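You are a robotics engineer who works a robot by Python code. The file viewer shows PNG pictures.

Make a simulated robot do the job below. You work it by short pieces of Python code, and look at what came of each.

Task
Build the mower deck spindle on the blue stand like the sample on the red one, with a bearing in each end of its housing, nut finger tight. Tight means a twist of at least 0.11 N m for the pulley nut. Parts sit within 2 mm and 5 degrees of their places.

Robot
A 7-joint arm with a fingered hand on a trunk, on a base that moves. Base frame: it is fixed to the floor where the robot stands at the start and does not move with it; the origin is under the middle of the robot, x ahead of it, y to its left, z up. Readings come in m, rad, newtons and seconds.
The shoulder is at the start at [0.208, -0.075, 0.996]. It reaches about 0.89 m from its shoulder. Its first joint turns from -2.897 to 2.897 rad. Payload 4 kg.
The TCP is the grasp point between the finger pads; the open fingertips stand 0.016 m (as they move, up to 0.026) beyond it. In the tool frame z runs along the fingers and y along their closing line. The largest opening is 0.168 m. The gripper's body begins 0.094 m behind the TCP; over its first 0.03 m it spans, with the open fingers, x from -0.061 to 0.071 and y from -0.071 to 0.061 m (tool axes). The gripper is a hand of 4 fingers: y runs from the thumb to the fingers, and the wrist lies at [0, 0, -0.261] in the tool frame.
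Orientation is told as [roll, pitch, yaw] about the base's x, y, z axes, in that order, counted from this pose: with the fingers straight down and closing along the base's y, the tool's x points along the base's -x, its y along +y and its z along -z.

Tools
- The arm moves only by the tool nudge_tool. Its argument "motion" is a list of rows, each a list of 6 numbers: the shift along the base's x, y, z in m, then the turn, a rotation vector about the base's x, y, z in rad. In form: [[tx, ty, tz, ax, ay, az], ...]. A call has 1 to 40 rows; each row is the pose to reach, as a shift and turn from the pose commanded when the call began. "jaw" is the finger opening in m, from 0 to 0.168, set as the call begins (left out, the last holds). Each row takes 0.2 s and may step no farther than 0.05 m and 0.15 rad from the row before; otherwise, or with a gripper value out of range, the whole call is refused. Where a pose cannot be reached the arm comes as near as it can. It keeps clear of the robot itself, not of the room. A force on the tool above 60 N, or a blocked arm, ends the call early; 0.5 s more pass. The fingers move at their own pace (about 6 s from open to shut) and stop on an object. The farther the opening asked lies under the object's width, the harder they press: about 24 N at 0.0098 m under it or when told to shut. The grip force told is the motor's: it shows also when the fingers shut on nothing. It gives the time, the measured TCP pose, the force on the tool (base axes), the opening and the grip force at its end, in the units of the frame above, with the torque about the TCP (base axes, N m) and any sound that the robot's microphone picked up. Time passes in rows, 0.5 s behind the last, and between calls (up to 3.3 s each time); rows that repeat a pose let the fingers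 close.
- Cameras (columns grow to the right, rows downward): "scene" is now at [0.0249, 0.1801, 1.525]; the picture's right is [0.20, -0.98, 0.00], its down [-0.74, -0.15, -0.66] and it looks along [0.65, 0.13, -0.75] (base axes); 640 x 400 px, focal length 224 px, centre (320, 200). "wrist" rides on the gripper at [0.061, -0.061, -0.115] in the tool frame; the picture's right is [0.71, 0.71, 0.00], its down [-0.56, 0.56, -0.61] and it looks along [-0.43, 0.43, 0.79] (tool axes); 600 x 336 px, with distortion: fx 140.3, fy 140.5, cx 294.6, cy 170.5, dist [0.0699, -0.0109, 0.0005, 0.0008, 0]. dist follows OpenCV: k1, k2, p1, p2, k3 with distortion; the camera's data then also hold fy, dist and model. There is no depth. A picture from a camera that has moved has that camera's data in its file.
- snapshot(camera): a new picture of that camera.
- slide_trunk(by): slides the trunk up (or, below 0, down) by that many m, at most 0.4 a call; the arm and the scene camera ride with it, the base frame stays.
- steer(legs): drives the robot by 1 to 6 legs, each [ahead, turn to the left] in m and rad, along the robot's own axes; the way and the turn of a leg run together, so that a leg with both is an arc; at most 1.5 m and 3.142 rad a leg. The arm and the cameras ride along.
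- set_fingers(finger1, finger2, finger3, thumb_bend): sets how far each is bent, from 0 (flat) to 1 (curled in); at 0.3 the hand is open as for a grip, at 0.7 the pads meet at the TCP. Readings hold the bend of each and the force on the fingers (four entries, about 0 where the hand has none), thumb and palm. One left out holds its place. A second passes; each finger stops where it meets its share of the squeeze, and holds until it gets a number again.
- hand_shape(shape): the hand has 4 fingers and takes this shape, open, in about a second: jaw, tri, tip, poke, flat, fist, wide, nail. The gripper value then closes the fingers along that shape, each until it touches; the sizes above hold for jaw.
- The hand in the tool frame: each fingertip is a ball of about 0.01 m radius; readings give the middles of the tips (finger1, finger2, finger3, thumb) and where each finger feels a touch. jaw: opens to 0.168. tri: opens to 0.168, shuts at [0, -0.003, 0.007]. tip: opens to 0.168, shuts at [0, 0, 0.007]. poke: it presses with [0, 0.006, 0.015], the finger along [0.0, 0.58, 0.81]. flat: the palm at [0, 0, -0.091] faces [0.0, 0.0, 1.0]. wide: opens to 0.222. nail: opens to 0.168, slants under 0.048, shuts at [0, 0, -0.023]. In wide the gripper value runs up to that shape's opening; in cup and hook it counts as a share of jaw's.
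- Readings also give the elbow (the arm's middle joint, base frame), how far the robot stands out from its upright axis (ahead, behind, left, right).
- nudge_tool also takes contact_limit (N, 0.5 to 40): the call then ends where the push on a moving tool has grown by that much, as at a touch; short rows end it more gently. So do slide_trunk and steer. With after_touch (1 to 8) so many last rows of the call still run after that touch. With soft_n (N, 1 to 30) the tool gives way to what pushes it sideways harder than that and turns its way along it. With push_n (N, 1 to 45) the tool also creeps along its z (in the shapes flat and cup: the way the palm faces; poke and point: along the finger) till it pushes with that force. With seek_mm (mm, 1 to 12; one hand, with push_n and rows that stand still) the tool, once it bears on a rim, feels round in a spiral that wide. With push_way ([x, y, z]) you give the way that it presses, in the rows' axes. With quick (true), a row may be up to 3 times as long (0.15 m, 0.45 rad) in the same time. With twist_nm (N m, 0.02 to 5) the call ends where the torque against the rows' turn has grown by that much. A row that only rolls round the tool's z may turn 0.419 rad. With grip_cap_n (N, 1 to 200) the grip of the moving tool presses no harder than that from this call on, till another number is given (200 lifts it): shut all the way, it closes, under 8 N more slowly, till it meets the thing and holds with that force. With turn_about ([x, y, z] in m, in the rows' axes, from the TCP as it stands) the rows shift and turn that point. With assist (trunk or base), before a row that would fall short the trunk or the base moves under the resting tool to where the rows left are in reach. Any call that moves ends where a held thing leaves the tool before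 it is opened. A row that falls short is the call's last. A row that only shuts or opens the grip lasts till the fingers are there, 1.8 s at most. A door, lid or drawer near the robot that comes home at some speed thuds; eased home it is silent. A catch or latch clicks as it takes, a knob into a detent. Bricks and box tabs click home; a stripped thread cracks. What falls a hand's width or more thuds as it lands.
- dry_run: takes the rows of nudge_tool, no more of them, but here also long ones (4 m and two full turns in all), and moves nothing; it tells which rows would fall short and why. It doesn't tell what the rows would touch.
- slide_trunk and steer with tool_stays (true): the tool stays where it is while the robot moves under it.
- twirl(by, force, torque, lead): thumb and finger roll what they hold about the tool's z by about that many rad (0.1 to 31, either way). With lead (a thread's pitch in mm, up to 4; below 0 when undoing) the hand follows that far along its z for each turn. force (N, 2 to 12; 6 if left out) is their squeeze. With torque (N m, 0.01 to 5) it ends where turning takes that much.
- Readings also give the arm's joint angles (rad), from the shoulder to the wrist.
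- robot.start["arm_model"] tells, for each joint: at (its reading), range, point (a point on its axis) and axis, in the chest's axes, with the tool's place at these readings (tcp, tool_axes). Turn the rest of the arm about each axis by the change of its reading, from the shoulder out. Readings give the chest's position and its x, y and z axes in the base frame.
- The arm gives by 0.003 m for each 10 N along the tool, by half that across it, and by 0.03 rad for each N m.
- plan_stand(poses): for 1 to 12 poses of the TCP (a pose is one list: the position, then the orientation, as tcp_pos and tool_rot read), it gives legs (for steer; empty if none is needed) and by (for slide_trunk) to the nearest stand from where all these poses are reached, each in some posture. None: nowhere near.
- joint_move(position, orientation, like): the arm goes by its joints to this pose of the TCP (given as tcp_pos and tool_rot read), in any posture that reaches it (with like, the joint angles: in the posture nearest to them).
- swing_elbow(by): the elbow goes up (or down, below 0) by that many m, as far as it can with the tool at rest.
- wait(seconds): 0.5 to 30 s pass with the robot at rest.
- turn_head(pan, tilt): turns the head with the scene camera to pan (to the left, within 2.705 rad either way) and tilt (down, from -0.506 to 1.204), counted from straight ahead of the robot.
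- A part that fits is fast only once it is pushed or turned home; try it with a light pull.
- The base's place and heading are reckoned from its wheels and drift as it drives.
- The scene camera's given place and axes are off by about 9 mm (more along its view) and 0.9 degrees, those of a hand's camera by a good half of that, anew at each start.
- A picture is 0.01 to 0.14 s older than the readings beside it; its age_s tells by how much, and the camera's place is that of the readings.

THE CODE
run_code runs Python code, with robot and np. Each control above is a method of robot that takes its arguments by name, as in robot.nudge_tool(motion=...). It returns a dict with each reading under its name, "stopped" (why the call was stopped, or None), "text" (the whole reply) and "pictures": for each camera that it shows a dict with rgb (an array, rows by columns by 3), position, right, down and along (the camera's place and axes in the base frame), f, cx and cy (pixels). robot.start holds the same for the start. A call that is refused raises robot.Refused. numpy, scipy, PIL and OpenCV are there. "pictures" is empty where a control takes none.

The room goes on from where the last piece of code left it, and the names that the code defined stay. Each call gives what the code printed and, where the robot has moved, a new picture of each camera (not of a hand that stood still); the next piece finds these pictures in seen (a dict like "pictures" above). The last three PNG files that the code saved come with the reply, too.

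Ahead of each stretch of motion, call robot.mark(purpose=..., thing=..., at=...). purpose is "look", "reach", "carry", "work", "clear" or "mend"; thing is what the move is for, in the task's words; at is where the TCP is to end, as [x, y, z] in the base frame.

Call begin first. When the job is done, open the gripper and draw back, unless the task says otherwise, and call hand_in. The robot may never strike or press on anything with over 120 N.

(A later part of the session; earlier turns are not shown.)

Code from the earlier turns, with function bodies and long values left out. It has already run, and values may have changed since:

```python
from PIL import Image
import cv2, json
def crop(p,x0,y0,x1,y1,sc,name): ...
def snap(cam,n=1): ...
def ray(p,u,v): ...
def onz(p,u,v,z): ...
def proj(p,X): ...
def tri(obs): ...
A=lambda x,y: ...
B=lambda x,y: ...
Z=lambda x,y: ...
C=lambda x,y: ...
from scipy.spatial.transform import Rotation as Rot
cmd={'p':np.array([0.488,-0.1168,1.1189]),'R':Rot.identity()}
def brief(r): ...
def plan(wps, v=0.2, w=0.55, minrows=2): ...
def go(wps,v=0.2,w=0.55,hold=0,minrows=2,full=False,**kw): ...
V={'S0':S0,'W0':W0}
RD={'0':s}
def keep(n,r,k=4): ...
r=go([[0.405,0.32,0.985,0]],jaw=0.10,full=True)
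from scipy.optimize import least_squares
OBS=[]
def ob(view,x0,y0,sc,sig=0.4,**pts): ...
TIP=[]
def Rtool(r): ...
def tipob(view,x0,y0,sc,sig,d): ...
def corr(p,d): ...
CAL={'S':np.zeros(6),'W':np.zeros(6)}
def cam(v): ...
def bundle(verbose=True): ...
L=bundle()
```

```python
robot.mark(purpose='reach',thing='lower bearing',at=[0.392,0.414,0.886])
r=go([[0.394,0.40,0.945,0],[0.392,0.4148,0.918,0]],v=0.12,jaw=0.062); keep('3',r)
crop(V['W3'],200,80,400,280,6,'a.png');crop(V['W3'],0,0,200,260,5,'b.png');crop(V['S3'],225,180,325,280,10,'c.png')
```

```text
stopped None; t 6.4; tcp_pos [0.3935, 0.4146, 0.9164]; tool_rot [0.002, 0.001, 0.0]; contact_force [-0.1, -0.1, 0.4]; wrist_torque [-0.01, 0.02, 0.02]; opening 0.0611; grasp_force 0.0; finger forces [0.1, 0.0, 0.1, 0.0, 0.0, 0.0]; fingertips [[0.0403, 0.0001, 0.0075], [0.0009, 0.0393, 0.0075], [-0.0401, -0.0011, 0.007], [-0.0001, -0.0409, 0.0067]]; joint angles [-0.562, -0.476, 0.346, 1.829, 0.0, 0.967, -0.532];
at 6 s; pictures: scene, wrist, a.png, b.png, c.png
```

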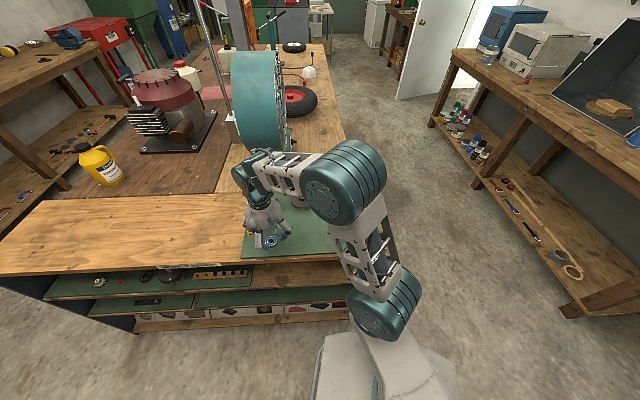

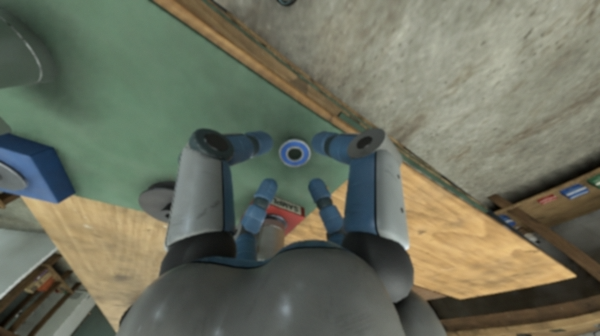

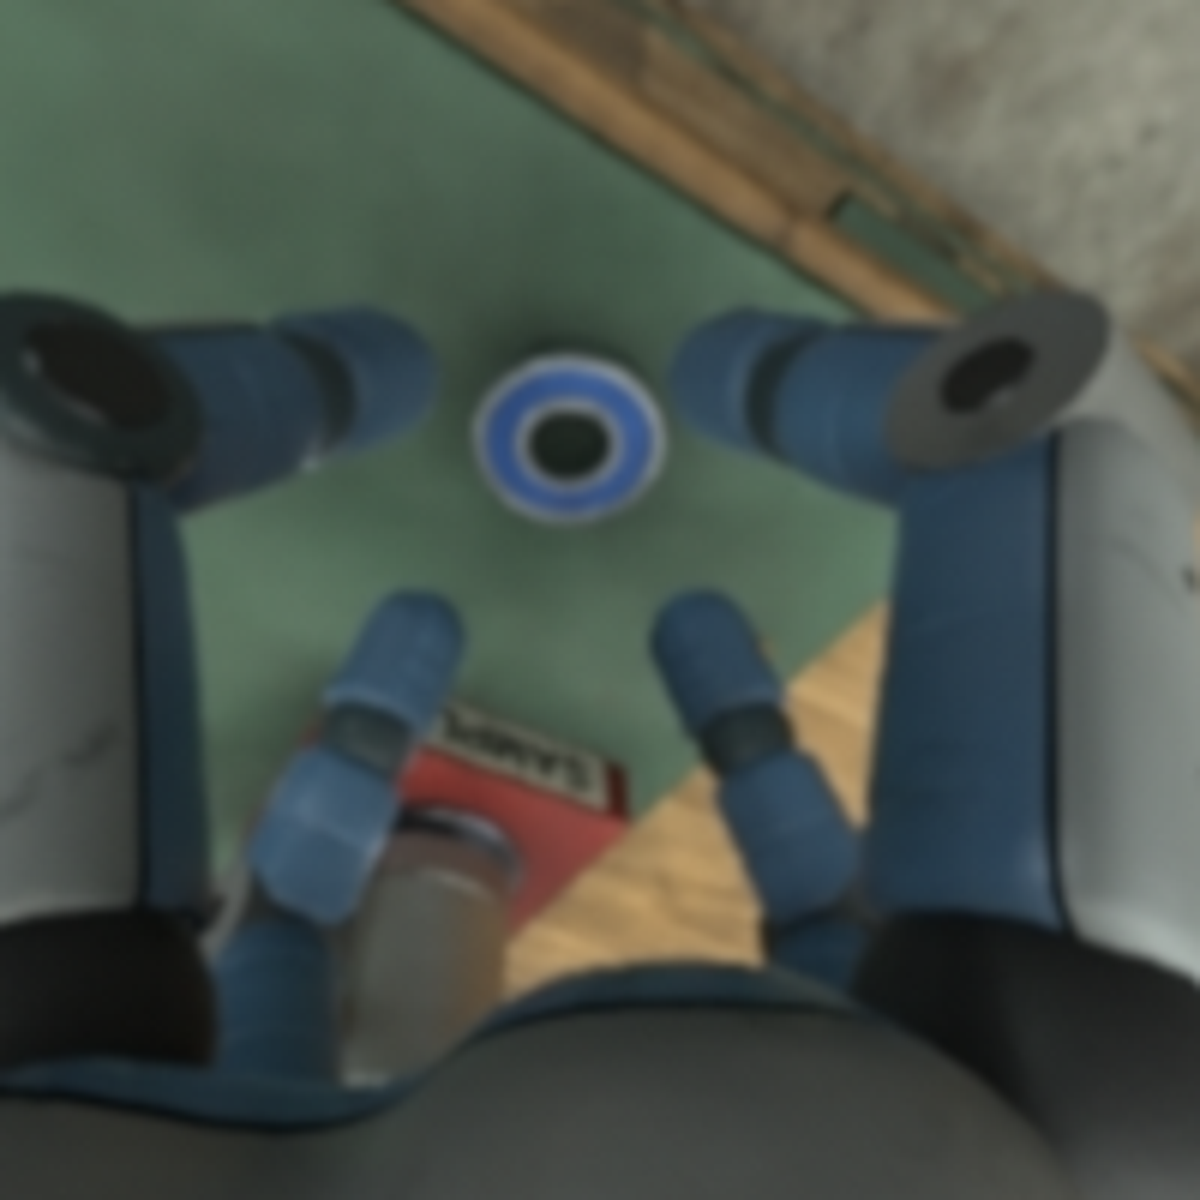

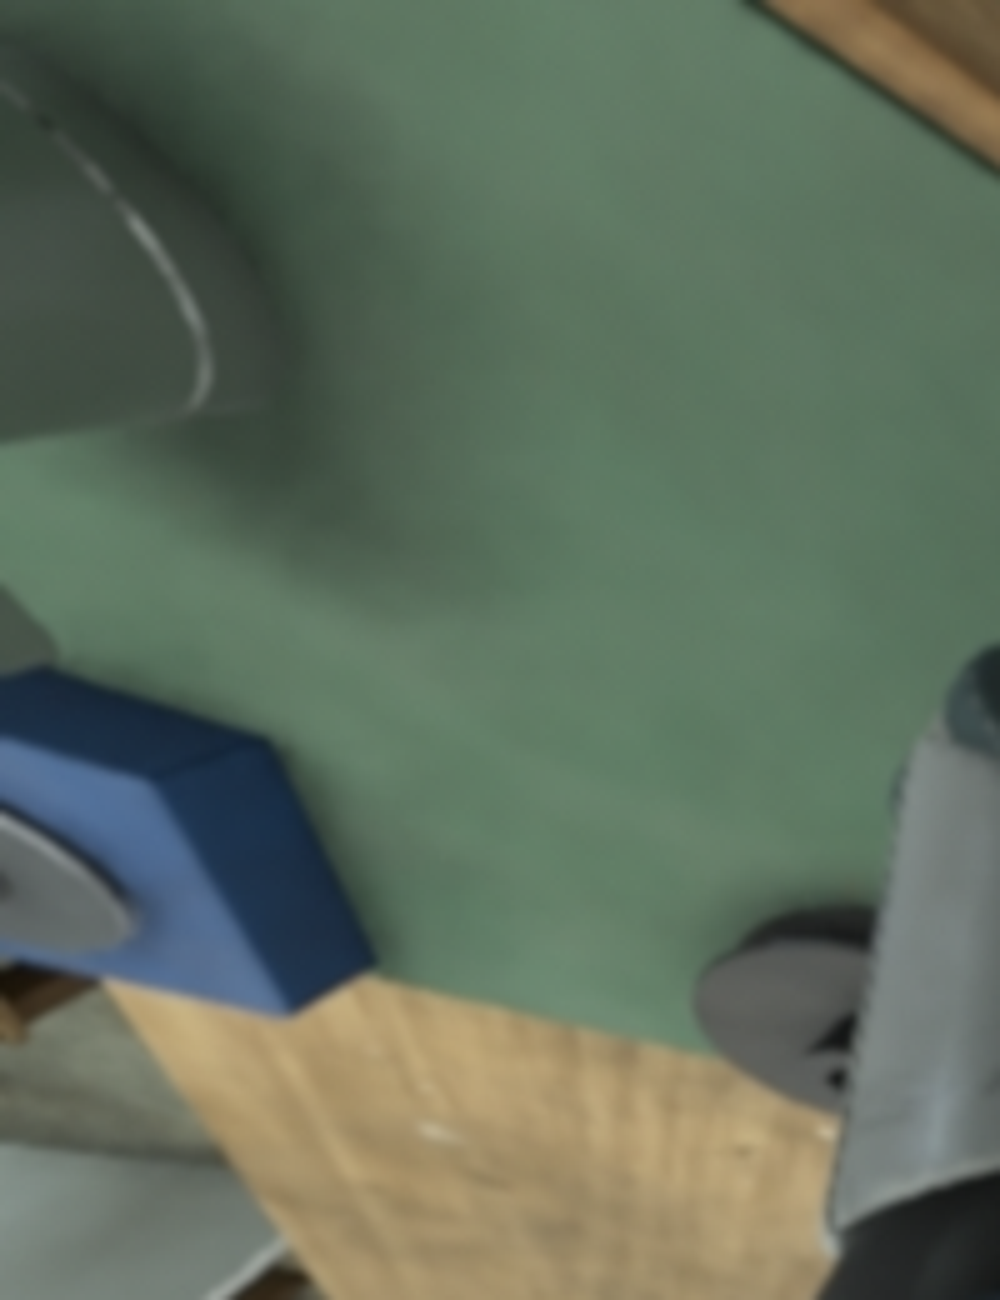

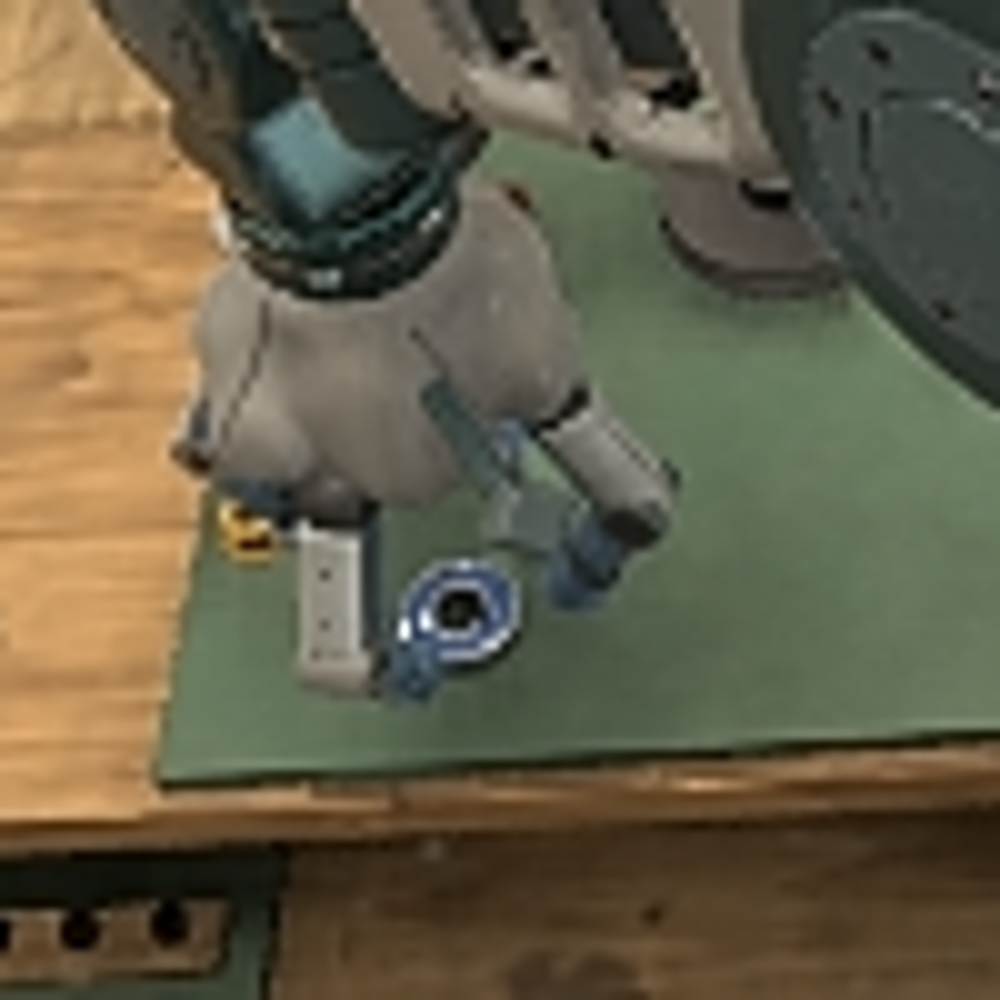

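```python
from scipy.ndimage import map_coordinates
from scipy.optimize import minimize
def samp(p,X):
    uv=proj(p,X.reshape(-1,3))-0.5
    return np.stack([map_coordinates(p['rgb'][...,c].astype(float),[uv[:,1],uv[:,0]],order=1,mode='nearest') for c in range(3)],-1).reshape(X.shape[:-1]+(3,))
def polar(p,c,rs,th):
    X=np.stack([c[0]+rs[:,None]*np.cos(th),c[1]+rs[:,None]*np.sin(th),np.full((len(rs),len(th)),c[2])],-1); return samp(p,X)
def centre(p,c,r0,r1,feat=lambda I:I[...,2]-I[...,0],th=None):
    rs=np.linspace(r0,r1,30); th=np.linspace(0,2*np.pi,72,endpoint=False) if th is None else th
    def f(d):
        I=feat(polar(p,[c[0]+d[0]*1e-3,c[1]+d[1]*1e-3,c[2]],rs,th)); I=I-I.mean(0); I=I/(I.std(0)+2); return -I.mean(1).var()
    g=min(([a,b] for a in np.arange(-3,3.1,1) for b in np.arange(-3,3.1,1)),key=f)
    o=minimize(f,g,method='Nelder-Mead',options=dict(xatol=.01,initial_simplex=np.array(g)+np.array([[0,0],[.5,0],[0,.5]])))
    return np.array([c[0]+o.x[0]*1e-3,c[1]+o.x[1]*1e-3,c[2]])
def setob(v,n,X,sig=0.15):
    OBS[:]=[o for o in OBS if not(o[0]==v and o[1]==n)]; u=proj(cam(v),X)[0]; OBS.append((v,n,u[0],u[1],sig)); return u
def overlay(p,box,sc,circles,name,pts=()):
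    x0,y0,x1,y1=box; im=np.array(Image.fromarray(p['rgb']).crop(box).resize(((x1-x0)*sc,(y1-y0)*sc),Image.BICUBIC))
    th=np.linspace(0,2*np.pi,48,endpoint=False)
    cols=[(255,0,0),(255,255,0),(0,255,255),(255,0,255),(0,255,0)]
    for i,(x,y,z,rr) in enumerate(circles):
        for u in (proj(p,np.stack([x+rr*np.cos(th),y+rr*np.sin(th),0*th+z],1))-[x0,y0])*sc: cv2.circle(im,(int(u[0]),int(u[1])),1,cols[i%5],-1)
    for X in pts:
        u=(proj(p,X)[0]-[x0,y0])*sc; cv2.drawMarker(im,(int(u[0]),int(u[1])),(255,0,0),cv2.MARKER_CROSS,12,1)
    Image.fromarray(im).save(name)
ob('W3',0,0,5,0.7,stNL=(155,781),stFL=(288,1016),pul=(838,1078),spot=(438,1134))
ob('W3',200,80,6,0.5,rNL=(632,820));ob('S0',236,172,14,0.4,rNL=(207,645))
tipob('W3',200,80,6,1.0,{3:(371,374),0:(738,374),2:(416,639),1:(699,639)})
tipob('S3',225,180,10,0.6,{0:(412,668),3:(575,580)})
for v in ['S0','W2','W3']: print(v,setob(v,'b2',centre(cam(v),L['b2'],.006,.021)))
for v in ['S0','W0','W1']: print(v,setob(v,'b1',centre(cam(v),L['b1'],.006,.021)))
L=bundle()
c=centre(cam('W3'),L['b2'],.006,.021); rs=np.arange(0.005,0.025,0.001)
print(c); print(np.c_[rs,polar(cam('W3'),c,rs,np.linspace(0,6.28,60)).mean(1)])
```

```text
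S0 [270.9516 240.9684]
W2 [335.2932 162.5403]
W3 [294.8043 154.2464]
S0 [370.8584 219.259 ]
W0 [328.3757 171.4834]
W1 [280.6493 158.1418]
{'S': array([ 0.0119,  0.0075,  0.0123,  0.0003, -0.0061,  0.0011]), 'W': array([ 0.0007, -0.004 , -0.0003,  0.0013, -0.0042, -0.0003])} [0.006  0.0046 0.0025 0.0036 0.0044 0.0022 0.0043 0.0025 0.0032 0.0006
 0.0008 0.0013] rms 0.7249389659431997
b1 [0.5449 0.0921 0.8799] [0.0011 0.001  0.0013]
b2 [0.3944 0.4189 0.8759] [0.0009 0.0009 0.0018]
base [0.6496 0.1824 0.8992] [0.0014 0.0011 0.0017]
e1 [0.5261 0.2148 0.9188] [0.0014 0.0013 0.0019]
e2 [0.4929 0.1411 0.9193] [0.001  0.0009 0.0013]
e3 [0.446  0.2049 0.9192] [0.0009 0.0008 0.0014]
htop [0.4875 0.1868 0.9355] [0.0012 0.0012 0.0019]
matFR [0.7225 0.1073 0.8692] [0.0021 0.0015 0.0021]
matNL [0.3228 0.4981 0.8664] [0.0015 0.0022 0.0027]
matNR [0.4402 0.0353 0.8653] [0.0014 0.0011 0.0023]
nut [0.4186 0.5031 0.8761] [0.0014 0.0023 0.0026]
pul [0.593  0.3518 0.8997] [0.0022 0.0011 0.002 ]
rNL [0.4681 0.5187 0.8836] [0.0033 0.0036 0.0038]
rNR [0.4785 0.4216 0.8977] [0.0025 0.0025 0.0035]
se [0.5087 0.4389 0.9474] [0.0023 0.0021 0.0023]
spot [0.8223 0.2534 0.8555] [0.0018 0.0016 0.0024]
stFL [0.6816 0.2371 0.8883] [0.0014 0.0012 0.0018]
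stFR [0.6964 0.1521 0.8933] [0.0026 0.0017 0.0042]
stNL [0.5964 0.2137 0.8871] [0.0012 0.0011 0.0015]
stNR [0.6192 0.1282 0.8888] [0.0014 0.0012 0.0016]
tip [0.6493 0.1819 1.0123] [0.0017 0.0012 0.0018]
S0 stNR [0.1525 0.4749]
S0 stFR [0.0085 0.4689]
S0 rNR [-0.03    0.4641]
S0 matFR [-0.0361 -0.6183]
S0 pul [1.0134 0.1114]
W0 base [0.0149 0.6178]
W0 b2 [-1.2269 -0.0296]
W0 stFR [-0.1699  1.1146]
W1 stNR [-0.0317  0.8207]
W1 matNL [-0.5385 -1.0854]
W2 [0.4042 0.2603 0.9771] [ 1.0318 -0.5382]
W2 [0.3458 0.3196 0.976 ] [ 0.7306 -0.1134]
W2 [0.4632 0.32   0.9761] [ 1.0541 -0.0798]
W2 [0.4049 0.3781 0.9758] [ 0.7478 -0.4506]
S2 [0.4049 0.3781 0.9758] [ 0.7077 -0.174 ]
S2 [0.3458 0.3196 0.976 ] [ 0.4349 -0.3039]
S2 [0.4042 0.2603 0.9771] [-0.0805 -0.1607]
W3 [0.3936 0.3737 0.9096] [-0.6409  0.6982]
W3 [0.3532 0.4147 0.9089] [-0.6012  0.7473]
W3 [0.4336 0.4135 0.9094] [-1.1359 -0.2772]
W3 [0.3926 0.4539 0.909 ] [ 0.1472 -0.7502]
S3 [0.3532 0.4147 0.9089] [-0.0837 -0.0831]
S3 [0.3936 0.3737 0.9096] [-0.0179 -0.2219]
[0.3944 0.419  0.8759]
[[  0.005   28.2263  36.1851  30.7409]
 [  0.006   30.2663  37.8782  33.151 ]
 [  0.007   39.1048  46.5236  43.1628]
 [  0.008   58.0125  65.6133  65.0731]
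 [  0.009   78.8291  87.5938  91.9433]
 [  0.01    90.9636 102.2975 114.3337]
 [  0.011   88.0942 103.5398 126.0299]
 [  0.012   75.5088  95.9159 129.7141]
 [  0.013   63.0331  88.1319 131.2992]
 [  0.014   56.4226  84.3567 132.5104]
 [  0.015   56.4267  84.0795 131.5954]
 [  0.016   63.0338  87.5578 128.8135]
 [  0.017   76.4401  96.3271 127.0732]
 [  0.018   90.7323 106.3178 125.0768]
 [  0.019   96.0771 109.1399 117.1103]
 [  0.02    88.575  100.9534 100.7519]
 [  0.021   74.3274  87.407   81.8166]
 [  0.022   63.3193  77.7755  69.031 ]
 [  0.023   59.1989  74.9463  64.5762]
 [  0.024   59.1966  75.8353  64.8724]]
at 6 s; pictures: none, as the robot has not moved
```

```python
for n in '0123':
    r=RD[n];p=V['W'+n];R=Rtool(r)
    print(n,r['tcp_pos'],p['position'],R.T@(p['position']-np.array(r['tcp_pos'])),p['along'],p['right'],V['S'+n]['position'], r['pictures']['wrist']['position'] if r['pictures'] else None)
```

```text
0 [0.488, -0.1168, 1.1189] [ 0.4264 -0.1773  1.2336] [ 0.0617 -0.0603 -0.1148] [ 0.4352  0.4354 -0.7881] [-0.7072  0.7071  0.0001] [0.0249 0.1801 1.525 ] [ 0.4264 -0.1773  1.2336]
1 [0.4577, 0.0507, 1.048] [ 0.3954 -0.0106  1.1636] [ 0.0624 -0.0613 -0.1155] [ 0.4355  0.4351 -0.7881] [-0.7071  0.7071 -0.0004] [0.025  0.1801 1.525 ] None
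2 [0.4045, 0.3196, 0.9828] [0.3439 0.259  1.0989] [ 0.0607 -0.0604 -0.1162] [ 0.4341  0.4335 -0.7897] [-0.7068  0.7074 -0.0002] [0.0249 0.1802 1.525 ] None
3 [0.3935, 0.4146, 0.9164] [0.3315 0.3547 1.0323] [ 0.0621 -0.0597 -0.116 ] [ 0.4337  0.4349 -0.7892] [-0.7073  0.707   0.0008] [0.0249 0.1804 1.525 ] None
at 6 s; pictures: none, as the robot has not moved
```

```python
OFF=np.array([0.0617,-0.0604,-0.1156])
TCP={}
def fuse(n):
    r=RD[n];p=V['W'+n];R=Rtool(r); p.setdefault('pos0',np.array(p['position']))
    t=(np.array(r['tcp_pos'])+p['pos0']-R@OFF)/2; TCP[n]=t; p['position']=t+R@OFF; return t
for n in '0123': print(fuse(n))
def keep(n,r,k=4):
    V['W'+n]=snap('wrist',k);V['S'+n]=snap('scene',k);RD[n]=r; print('tcp fused',fuse(n),'cmd',cmd['p'])
TIP.clear()
def tipob(view,x0,y0,sc,sig,d):
    r=RD[view[1:]]; a=np.mean([np.hypot(*f[:2]) for f in r['fingertips']]); F=np.array([[a,0,.007],[0,a,.007],[-a,0,.007],[0,-a,.007]])
    for i,(x,y) in d.items(): TIP.append((view,TCP[view[1:]]+Rtool(r)@F[i],x0+x/sc,y0+y/sc,sig))
tipob('W2',200,80,6,.7,{3:(268,297),0:(843,295),2:(360,687),1:(759,688)})
tipob('S2',240,180,9,0.5,{1:(348,385),0:(472,563),3:(697,437)})
tipob('W3',200,80,6,.7,{3:(371,374),0:(738,374),2:(416,639),1:(699,639)})
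tipob('S3',225,180,10,0.5,{0:(412,668),3:(575,580)})
CON=[('b1','b2',2,0),('matNR','matFR',2,0),('matNR','matNL',2,0),('stNR','stNL',2,0),('stNR','stFL',2,0),('stNR','stFR',2,0),('stNR','rNL',2,0),('e1','e2',2,0),('e1','e3',2,0),('tip','base',0,0),('tip','base',1,0)]
OBS[:]=[o for o in OBS if o[1]!='rNR' and o[:2] not in[('W0','b2'),('W0','stFR')]]
DV={}
def cam(v): return corr(V[v],CAL[v[0]]+DV.get(v,0))
def bundle(verbose=True):
    names=sorted({o[1] for o in OBS if sum(q[1]==o[1] for q in OBS)>1}); O=[o for o in OBS if o[1] in names]
    X0=[tri([(cam(o[0]),o[2],o[3]) for o in O if o[1]==n])[0] for n in names]
    vs=sorted({o[0] for o in O+TIP}); ws=[v for v in vs if v[0]=='W']; k=12+3*len(names); ix={n:i for i,n in enumerate(names)}
    def res(x):
        D=dict(zip(ws,x[k:].reshape(-1,6)))
        c0={v:corr(V[v],x[:6] if v[0]=='S' else x[6:12]) for v in {t[0] for t in TIP}}
        cs={v:corr(V[v],x[:6] if v[0]=='S' else x[6:12]+D[v]) for v in vs}; X=x[12:k].reshape(-1,3)
        e=[(proj(cs[v],X[ix[n]])[0]-[u,w])/sg for v,n,u,w,sg in O]+[(proj(c0[v],P)[0]-[u,w])/sg for v,P,u,w,sg in TIP]
        c=[(X[ix[a],j]-X[ix[b],j]-d)/0.0003 for a,b,j,d in CON if a in ix and b in ix]
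        return np.r_[np.ravel(e),c,x[:3]/0.012,x[3:6]/0.007,x[6:9]/0.008,x[9:12]/0.004,(x[k:].reshape(-1,6)/np.array([.001]*3+[.0003]*3)).ravel()]
    o=least_squares(res,np.r_[CAL['S'],CAL['W'],np.ravel(X0),np.zeros(6*len(ws))],loss='soft_l1',x_scale=0.001,max_nfev=40)
    CAL['S'],CAL['W']=o.x[:6],o.x[6:12]; DV.update(zip(ws,o.x[k:].reshape(-1,6))); sd=np.sqrt(np.diag(np.linalg.inv(o.jac.T@o.jac)))
    L=dict(zip(names,o.x[12:k].reshape(-1,3))); e=res(o.x)
    if verbose:
        print(CAL,sd[:12],'rms',np.sqrt(np.mean(e**2)))
        for i,n in enumerate(names): print(n,L[n],sd[12+3*i:15+3*i])
        for i,q in enumerate(O+TIP):
            if np.abs(e[2*i:2*i+2]).max()>1.5: print(q[0],q[1],e[2*i:2*i+2]*q[4])
    return L
L=bundle()
```

```text
[ 0.488  -0.1167  1.1185]
[0.4573 0.0503 1.048 ]
[0.405  0.3196 0.9831]
[0.3933 0.415  0.9166]
{'S': array([ 0.01  ,  0.0073,  0.0127, -0.0001, -0.0074,  0.0043]), 'W': array([ 0.0043, -0.0015,  0.0012,  0.0014, -0.0029,  0.0002])} [0.0052 0.0046 0.0025 0.0036 0.0038 0.0018 0.0037 0.0019 0.0027 0.0004
 0.0006 0.0009] rms 0.5808218017392819
b1 [0.5448 0.0934 0.8792] [0.0009 0.0009 0.001 ]
b2 [0.3933 0.4178 0.8791] [0.0006 0.0007 0.001 ]
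base [0.6495 0.1835 0.898 ] [0.0012 0.001  0.0014]
e1 [0.5257 0.2155 0.9188] [0.001  0.0011 0.001 ]
e2 [0.4929 0.1423 0.9188] [0.0008 0.0008 0.001 ]
e3 [0.446  0.2061 0.9188] [0.0007 0.0007 0.001 ]
htop [0.4874 0.1878 0.9354] [0.0011 0.0012 0.0018]
matFR [0.7227 0.1085 0.8674] [0.002  0.0014 0.0014]
matNL [0.3227 0.4977 0.8675] [0.0013 0.0018 0.0014]
matNR [0.4395 0.0361 0.8674] [0.0011 0.001  0.0014]
nut [0.4173 0.5016 0.8787] [0.0012 0.0022 0.0024]
pul [0.5911 0.3525 0.9002] [0.0024 0.001  0.002 ]
rNL [0.4651 0.5153 0.8871] [0.0014 0.0016 0.0012]
se [0.5069 0.4383 0.9487] [0.0022 0.0021 0.0022]
spot [0.8214 0.2542 0.8541] [0.0019 0.0016 0.002 ]
stFL [0.6812 0.2378 0.8872] [0.0014 0.0012 0.0012]
stNL [0.5958 0.2147 0.8871] [0.0011 0.0011 0.0012]
stNR [0.6193 0.1293 0.8871] [0.0013 0.0011 0.0012]
tip [0.6495 0.1835 1.0114] [0.0012 0.001  0.0013]
S0 stNR [0.1346 0.5739]
S0 pul [0.815  0.2339]
W1 stNR [-0.0988  0.7187]
W1 matNL [-0.5246 -1.0082]
at 6 s; pictures: none, as the robot has not moved
```

```python
robot.mark(purpose='reach',thing='lower bearing',at=[0.3933,0.4178,0.884])
r=go([[0.3923,0.4177,0.900,0],[0.3923,0.4177,0.8845,0]],v=0.03,jaw=0.052,contact_limit=3,full=True); keep('4',r)
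crop(V['W4'],230,110,360,240,8,'a.png')
```

```text
t: 8.6
tcp_pos: [0.3918, 0.4174, 0.8899]
tool_rot: [0.002, 0.001, 0.0]
contact_force: [0.2, 0.2, 1.6]
wrist_torque: [-0.04, 0.03, 0.01]
opening: 0.0515
grasp_force: 0.1
shape: jaw
bend: [0.58, 0.58, 0.58, 0.58]
finger forces: [0.2, 0.2, 0.0, 0.1, 0.8, 0.0]
fingertips: [[0.0349, 0.0003, 0.0068], [-0.0001, 0.0343, 0.0071], [-0.0352, -0.0006, 0.0058], [-0.0008, -0.0357, 0.007]]
touch: [-, [-0.0001, 0.037, 0.0181], -, [0.0002, -0.0363, 0.017]]
joint angles: [-0.562, -0.48, 0.405, 1.848, 0.0, 0.89, -0.529]
elbow: [0.2698, 0.2046, 1.3051]
joints allow a turn about the tool's z of: [3.84, -2.618]
trunk travel left (down, up): [-0.56, 0.03]
robot x, y, heading: [-0.0021, -0.0008, 0.003]
stands out: [0.474, 0.255, 0.499, 0.267]
chest position: [-0.0003, 0.0002, 1.0761]
chest axes: [[1.0, 0.0, 0.0], [0.0, 1.0, -0.0001], [0.0, 0.0001, 1.0]]
head pan, tilt: [0.199, 0.85]
stopped in row 8: the force on the tool changed by as much as was asked; the commanded pose now lies on the row's line, as far along as the tool got
tcp fused [0.3921 0.4178 0.8898] cmd [0.3918 0.4174 0.8899]
at 9 s; pictures: scene, wrist, a.png
```

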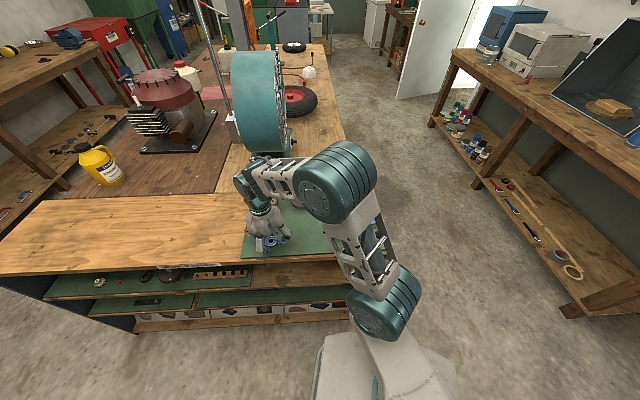

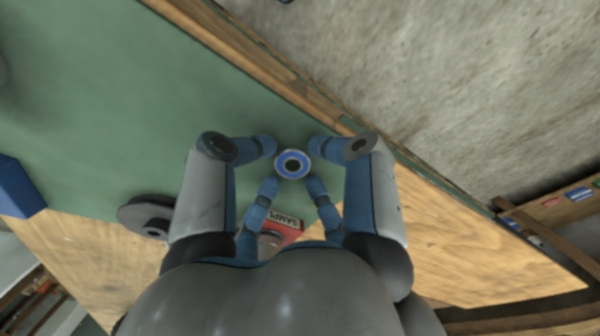

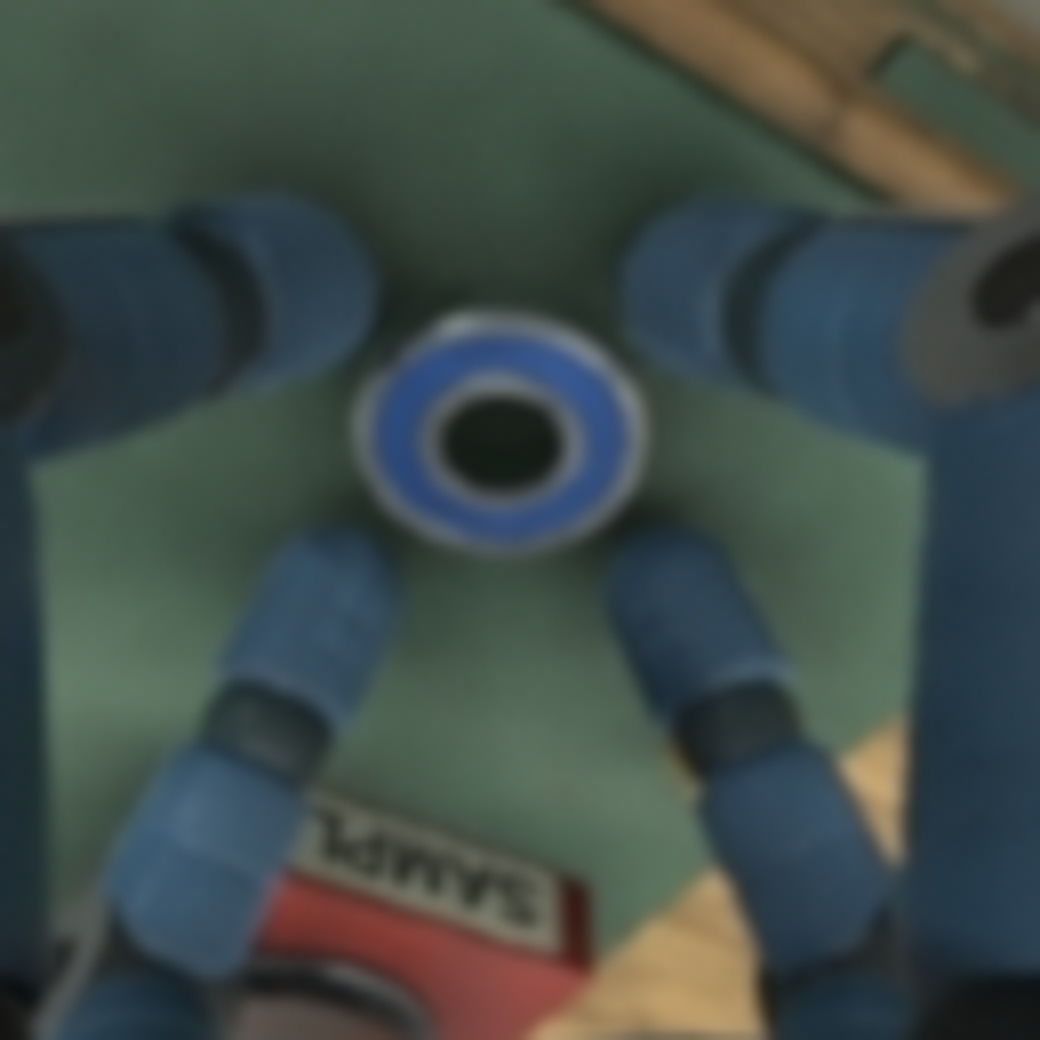

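```python
def corr(p,d):
    M=np.stack([p['right'],p['down'],p['along']],1); M2=M@Rot.from_rotvec(d[:3]).as_matrix()
    q=dict(p); q['right'],q['down'],q['along']=M2.T; q['position']=np.array(p['position'])+M@d[3:6]
    if len(d)>6:
        q['f']=p['f']*(1+d[6]); q['cx']=p['cx']+100*d[7]; q['cy']=p['cy']+100*d[8]
        if 'fy' in p: q['fy']=p['fy']*(1+d[6]); q['dist']=np.array(p['dist'])+[d[9],0,0,0,0]
    return q
for k in CAL: CAL[k]=np.r_[CAL[k][:6],np.zeros(4)]
DV.clear()
ABS=[('matNL',2,0.873,0.0005)]
def bundle(verbose=True):
    names=sorted({o[1] for o in OBS if sum(q[1]==o[1] for q in OBS)>1}); O=[o for o in OBS if o[1] in names]
    X0=[tri([(cam(o[0]),o[2],o[3]) for o in O if o[1]==n])[0] for n in names]
    vs=sorted({o[0] for o in O+TIP}); ws=[v for v in vs if v[0]=='W']; k=20+3*len(names); ix={n:i for i,n in enumerate(names)}
    pr=np.array([.012]*3+[.007]*3+[.004,.005,.005,.001]+[.008]*3+[.005]*3+[.008,.01,.01,.003])
    def res(x):
        D={w:np.r_[d,np.zeros(4)] for w,d in zip(ws,x[k:].reshape(-1,6))}
        c0={v:corr(V[v],x[:10] if v[0]=='S' else x[10:20]) for v in {t[0] for t in TIP}}
        cs={v:corr(V[v],x[:10] if v[0]=='S' else x[10:20]+D[v]) for v in vs}; X=x[20:k].reshape(-1,3)
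        e=[(proj(cs[v],X[ix[n]])[0]-[u,w])/sg for v,n,u,w,sg in O]+[(proj(c0[v],P)[0]-[u,w])/sg for v,P,u,w,sg in TIP]
        c=[(X[ix[a],j]-X[ix[b],j]-d)/0.0003 for a,b,j,d in CON if a in ix and b in ix]+[(X[ix[a],j]-d)/sg for a,j,d,sg in ABS]
        e=np.ravel(e); e=np.sign(e)*np.sqrt(2*(np.sqrt(1+e*e)-1))
        return np.r_[e,c,x[:20]/pr,(x[k:].reshape(-1,6)/np.array([.001]*3+[.0003]*3)).ravel()]
    o=least_squares(res,np.r_[CAL['S'],CAL['W'],np.ravel(X0),np.zeros(6*len(ws))],x_scale=0.001,max_nfev=30)
    CAL['S'],CAL['W']=o.x[:10],o.x[10:20]; DV.update({w:np.r_[d,np.zeros(4)] for w,d in zip(ws,o.x[k:].reshape(-1,6))}); sd=np.sqrt(np.diag(np.linalg.inv(o.jac.T@o.jac)))
    L=dict(zip(names,o.x[20:k].reshape(-1,3))); e=res(o.x)
    if verbose:
        print(CAL,sd[:20],'rms',np.sqrt(np.mean(e**2)),'cost',o.cost)
        for i,n in enumerate(names): print(n,L[n],sd[20+3*i:23+3*i])
        for i,q in enumerate(O+TIP):
            if np.abs(e[2*i:2*i+2]).max()>1.3: print(q[0],q[1],e[2*i:2*i+2]*q[4])
    return L
setob('W4','b2',centre(cam('W4'),onz(cam('W4'),292.7,165,0.882),.006,.021))
ob('W4',230,110,8,0.5,rNL=(592,976))
tipob('W4',230,110,8,.7,{3:(287,284),0:(710,286),2:(337,592),1:(673,590)})
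L=bundle()
def ring(p,c,r0,r1,feat=lambda I:I[...,0],th=np.linspace(0,6.28,90)):
    rs=np.linspace(r0,r1,61); I=feat(polar(p,c,rs,th)).mean(1); i=np.argmax(I); j=slice(max(0,i-8),i+9); a=np.polyfit(rs[j],I[j],2); return -a[1]/2/a[0]
for v in ['W2','W3','W4']:
    c=centre(cam(v),L['b2'],.006,.021); print(v,c,ring(cam(v),c,.015,.022),ring(cam(v),c,.007,.013))
```

```text
{'S': array([ 0.0101,  0.0066,  0.0114,  0.0004, -0.0073,  0.004 ,  0.0006,
        0.0003,  0.0006,  0.    ]), 'W': array([ 0.0022, -0.0006,  0.0003,  0.0007, -0.0029, -0.0003, -0.0018,
       -0.0058,  0.0004, -0.0031])} [0.0049 0.0049 0.0024 0.0035 0.0034 0.0032 0.0037 0.0049 0.0049 0.001
 0.0046 0.0026 0.0027 0.0006 0.0006 0.0011 0.0053 0.0065 0.0067 0.0019] rms 0.5572640981214108 cost 33.07285879336488
b1 [0.5433 0.0938 0.8816] [0.0012 0.0009 0.0009]
b2 [0.3921 0.417  0.8815] [0.0006 0.0006 0.001 ]
base [0.6473 0.1838 0.9006] [0.0015 0.0011 0.0012]
e1 [0.5244 0.2157 0.9208] [0.0012 0.001  0.0009]
e2 [0.4918 0.1424 0.9208] [0.0009 0.0008 0.0009]
e3 [0.445  0.2062 0.9208] [0.0008 0.0006 0.0009]
htop [0.4863 0.1879 0.9373] [0.0011 0.0012 0.0016]
matFR [0.7178 0.11   0.8724] [0.0023 0.0016 0.0006]
matNL [0.3208 0.4948 0.8726] [0.0012 0.0015 0.0005]
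matNR [0.4383 0.0358 0.8724] [0.0011 0.0011 0.0006]
nut [0.4157 0.5002 0.8814] [0.0012 0.0021 0.0023]
pul [0.5894 0.3525 0.9022] [0.0025 0.0011 0.0018]
rNL [0.4638 0.5136 0.8897] [0.0013 0.0014 0.0011]
se [0.505  0.4374 0.9508] [0.0022 0.0021 0.0021]
spot [0.8179 0.2547 0.8575] [0.0026 0.0018 0.0018]
stFL [0.6788 0.2381 0.8898] [0.0018 0.0013 0.0011]
stNL [0.5938 0.215  0.8896] [0.0014 0.0011 0.001 ]
stNR [0.6175 0.1298 0.8897] [0.0015 0.0011 0.001 ]
tip [0.6473 0.1838 1.0139] [0.0015 0.0011 0.0012]
S0 stNR [0.1399 0.4654]
S0 matNR [ 0.5729 -0.3072]
S0 pul [0.5813 0.239 ]
W0 matNR [0.3509 0.5555]
W1 stNR [-0.083  0.548]
W1 matNL [-0.1567 -0.6958]
W2 [0.3921 0.4168 0.8815] 0.018060352097625822 0.010083901765755281
W3 [0.3923 0.4172 0.8815] 0.018295352026751605 0.009963079638102538
W4 [0.392  0.417  0.8815] 0.018229555740374843 0.009867692087144567
at 9 s; pictures: none, as the robot has not moved
```

```python
robot.mark(purpose='reach',thing='lower bearing',at=[0.392,0.4175,0.890])
cmd['p']=np.array([0.3923,0.4177,0.8915]);cmd['yaw']=0.
r=robot.nudge_tool(motion=[[0]*6],jaw=0.0,grip_cap_n=12);print(r['text']); keep('5',r)
crop(V['W5'],230,110,360,240,8,'a.png')
```

```text
t: 10.2
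tcp_pos: [0.3917, 0.4175, 0.8899]
tool_rot: [0.002, 0.001, 0.0]
contact_force: [-0.3, -1.6, 0.7]
mean force: [-0.04, -0.39, 1.35]
wrist_torque: [0.02, 0.04, 0.03]
opening: 0.0333
grasp_force: 11.4
shape: jaw
bend: [0.62, 0.62, 0.62, 0.62]
finger forces: [12.0, 11.4, 10.7, 0.1, 12.6, 0.0]
fingertips: [[0.0267, -0.0002, 0.0078], [-0.0001, 0.0262, 0.0066], [-0.0255, 0.0002, 0.0062], [0.0002, -0.0258, 0.0069]]
touch: [[0.0206, -0.0009, 0.0071], [-0.0006, 0.0205, 0.0072], [-0.0197, -0.0005, 0.0053], [0.0002, -0.019, 0.0073]]
joint angles: [-0.562, -0.48, 0.405, 1.848, -0.002, 0.888, -0.529]
elbow: [0.2698, 0.2046, 1.3051]
joints allow a turn about the tool's z of: [3.84, -2.618]
trunk travel left (down, up): [-0.56, 0.03]
robot x, y, heading: [-0.0021, -0.0008, 0.003]
stands out: [0.468, 0.255, 0.493, 0.267]
chest position: [-0.0003, 0.0001, 1.0761]
chest axes: [[1.0, 0.0, 0.0], [0.0, 1.0, -0.0001], [0.0, 0.0001, 1.0]]
head pan, tilt: [0.199, 0.85]
tcp fused [0.392  0.4178 0.8898] cmd [0.3923 0.4177 0.8915]
at 10 s; pictures: scene, wrist, a.png
```

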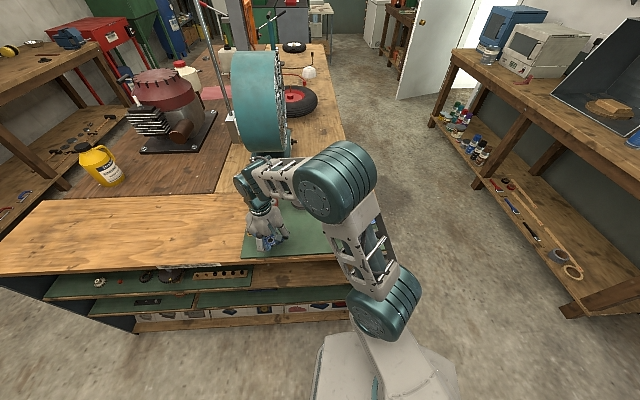

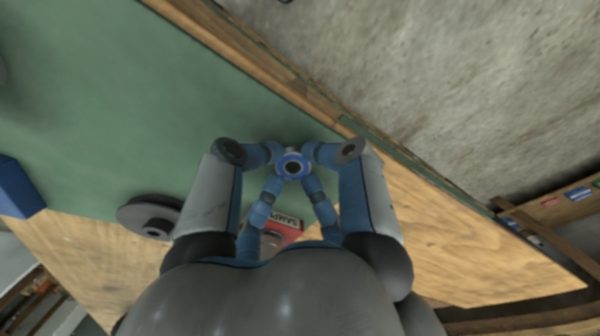

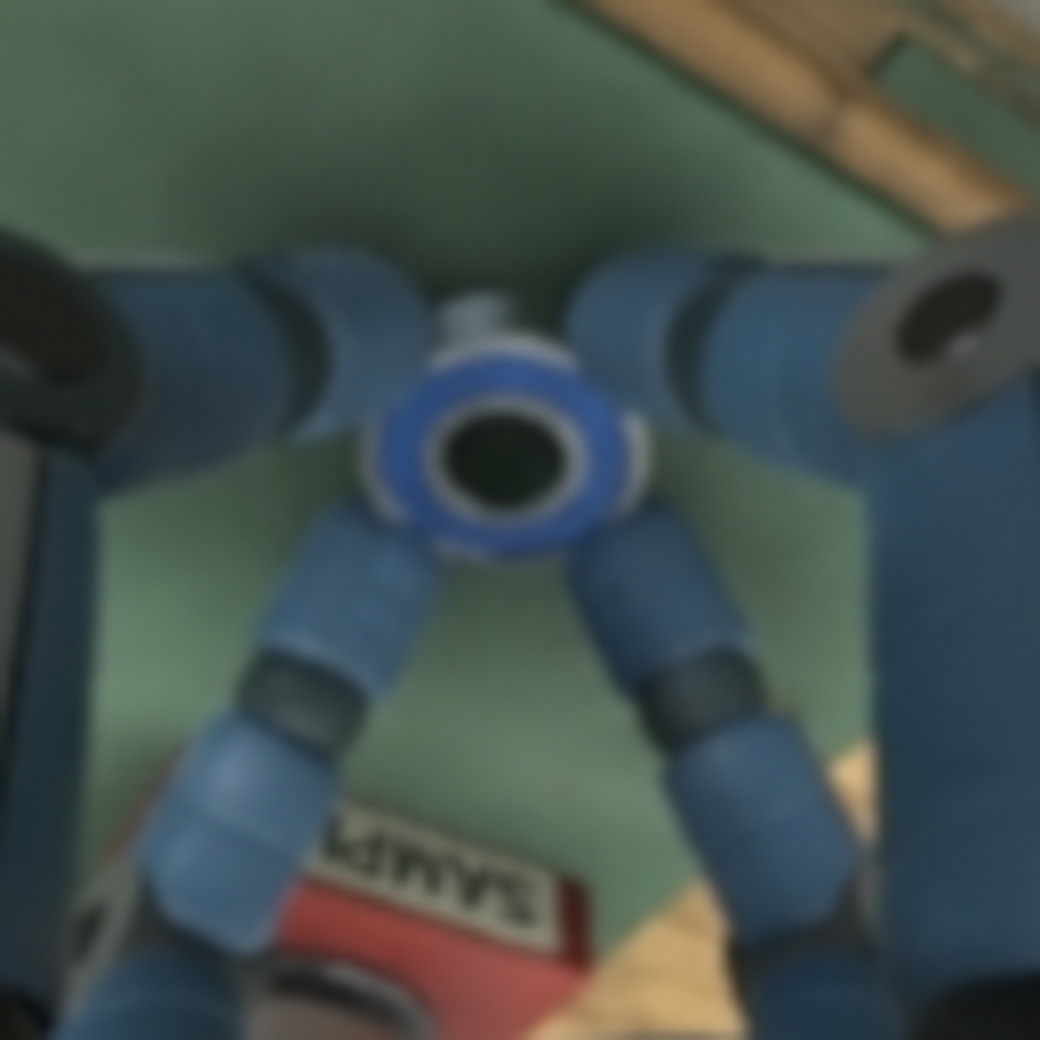

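```python
c4=centre(cam('W4'),L['b2'],.006,.021)
rsT=np.linspace(0.006,0.0185,26); thT=np.linspace(0,2*np.pi,72,endpoint=False)
TEM=polar(cam('W4'),c4,rsT,thT).mean(1)
def fitb(p,c,mask=None,tilt=True):
    def pts(x):
        R=Rot.from_rotvec([x[3],x[4],0]).as_matrix() if tilt else np.eye(3)
        return x[:3]+np.stack([rsT[:,None]*np.cos(thT),rsT[:,None]*np.sin(thT),np.zeros((len(rsT),len(thT)))],-1)@R.T
    def f(x):
        I=samp(p,pts(x)); g=(I*TEM[:,None]).sum((0,2))/(TEM**2).sum(); e=I/g[None,:,None]-TEM[:,None]
        if mask is not None: e=e[:,mask]
        return e.ravel()/8
    o=least_squares(f,np.r_[c,0.001,0.001],loss='soft_l1',x_scale=[1e-3]*3+[.05]*2,diff_step=None,jac='3-point')
    return o.x,o.cost
for n in '45':
    x,cst=fitb(cam('W'+n),c4+[0,0,0.002*(n=='5')]); print(n,x,x[:3]-TCP[n],cst)
```

```text
4 [ 0.3917  0.417   0.882  -0.0081  0.0155] [-0.0004 -0.0008 -0.0078] 678.0532909052121
5 [ 0.3931  0.4192  0.882  -0.0078  0.0404] [ 0.001   0.0013 -0.0078] 1563.1802512152312
at 10 s; pictures: none, as the robot has not moved
```

```python
robot.mark(purpose='carry',thing='lower bearing',at=[0.647,0.184,0.925])
r=go([[0.3923,0.417,0.93,0],[0.43,0.35,1.015,0],[0.56,0.24,1.065,0],[0.638,0.189,1.062,0],[0.6465,0.1835,1.050,0]],v=0.17,full=True); keep('6',r)
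crop(V['W6'],230,90,360,220,8,'a.png');crop(V['S6'],300,120,400,220,10,'b.png')
```

```text
t: 13.9
tcp_pos: [0.6472, 0.1834, 1.0479]
tool_rot: [0.002, 0.002, 0.0]
contact_force: [-0.3, 0.4, -0.6]
wrist_torque: [-0.02, -0.01, 0.01]
opening: 0.0333
grasp_force: 11.6
shape: jaw
bend: [0.62, 0.62, 0.62, 0.62]
finger forces: [11.0, 10.8, 10.7, 0.1, 12.6, 0.1]
fingertips: [[0.0267, -0.0002, 0.0078], [-0.0001, 0.0262, 0.0066], [-0.0255, 0.0002, 0.0062], [0.0002, -0.0258, 0.0069]]
touch: [[0.0202, -0.0002, 0.0077], [0.0006, 0.0198, 0.0076], [-0.0185, 0.0004, 0.0063], [-0.0002, -0.0191, 0.0068]]
joint angles: [-0.157, -0.192, 0.531, 1.079, -0.028, 1.532, -1.194]
elbow: [0.3766, 0.0795, 1.2854]
joints allow a turn about the tool's z of: [4.887, -2.269]
trunk travel left (down, up): [-0.56, 0.03]
robot x, y, heading: [-0.0021, -0.0008, 0.003]
stands out: [0.722, 0.255, 0.267, 0.267]
chest position: [-0.0002, 0.0002, 1.0762]
chest axes: [[1.0, 0.0, -0.0001], [0.0, 1.0, -0.0002], [0.0001, 0.0002, 1.0]]
head pan, tilt: [0.199, 0.85]
tcp fused [0.6468 0.1828 1.048 ] cmd [0.6465 0.1835 1.05  ]
at 14 s; pictures: scene, wrist, a.png, b.png
```

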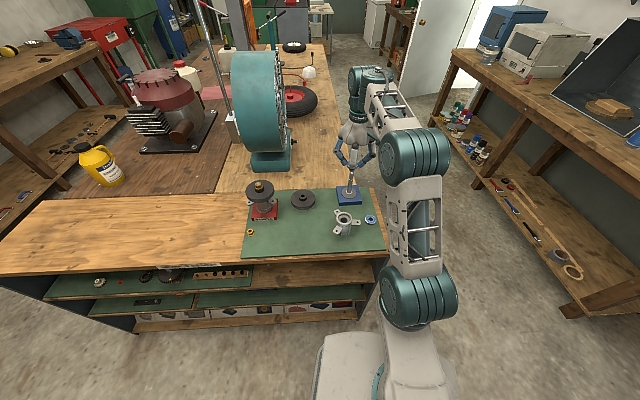

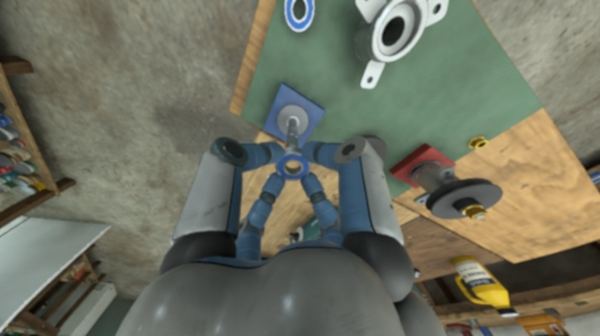

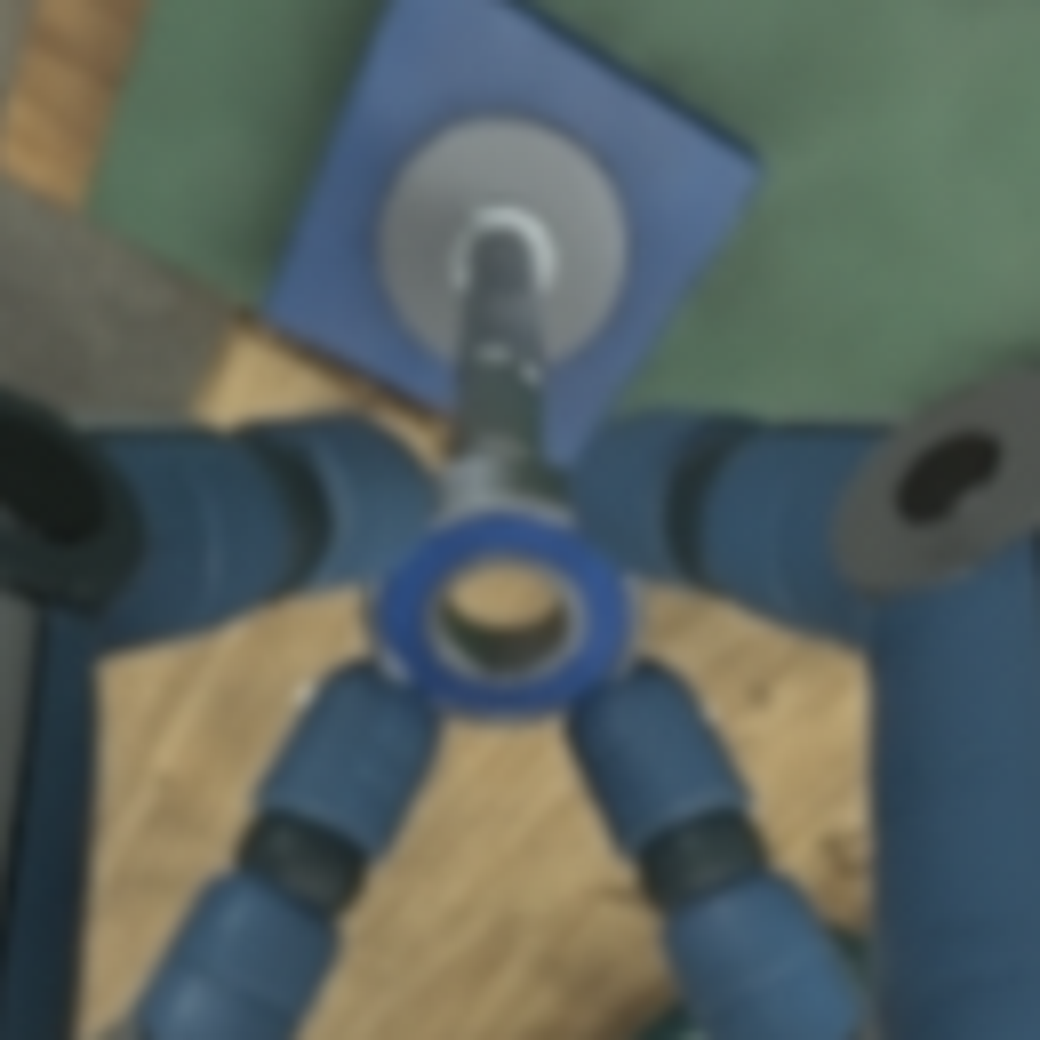

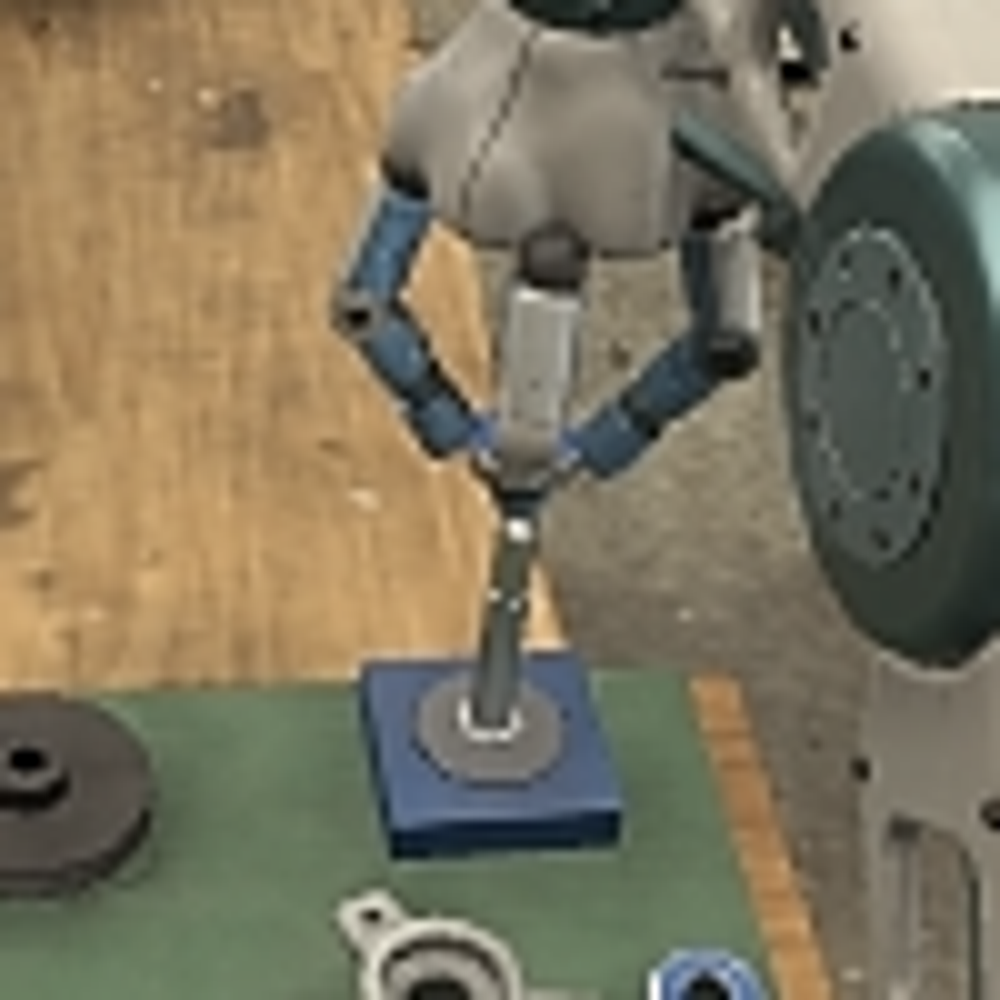

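```python
crop(V['W6'],220,0,460,150,6,'a.png');crop(V['W6'],380,90,560,240,8,'b.png')
```

```text
at 14 s; pictures: a.png, b.png
```

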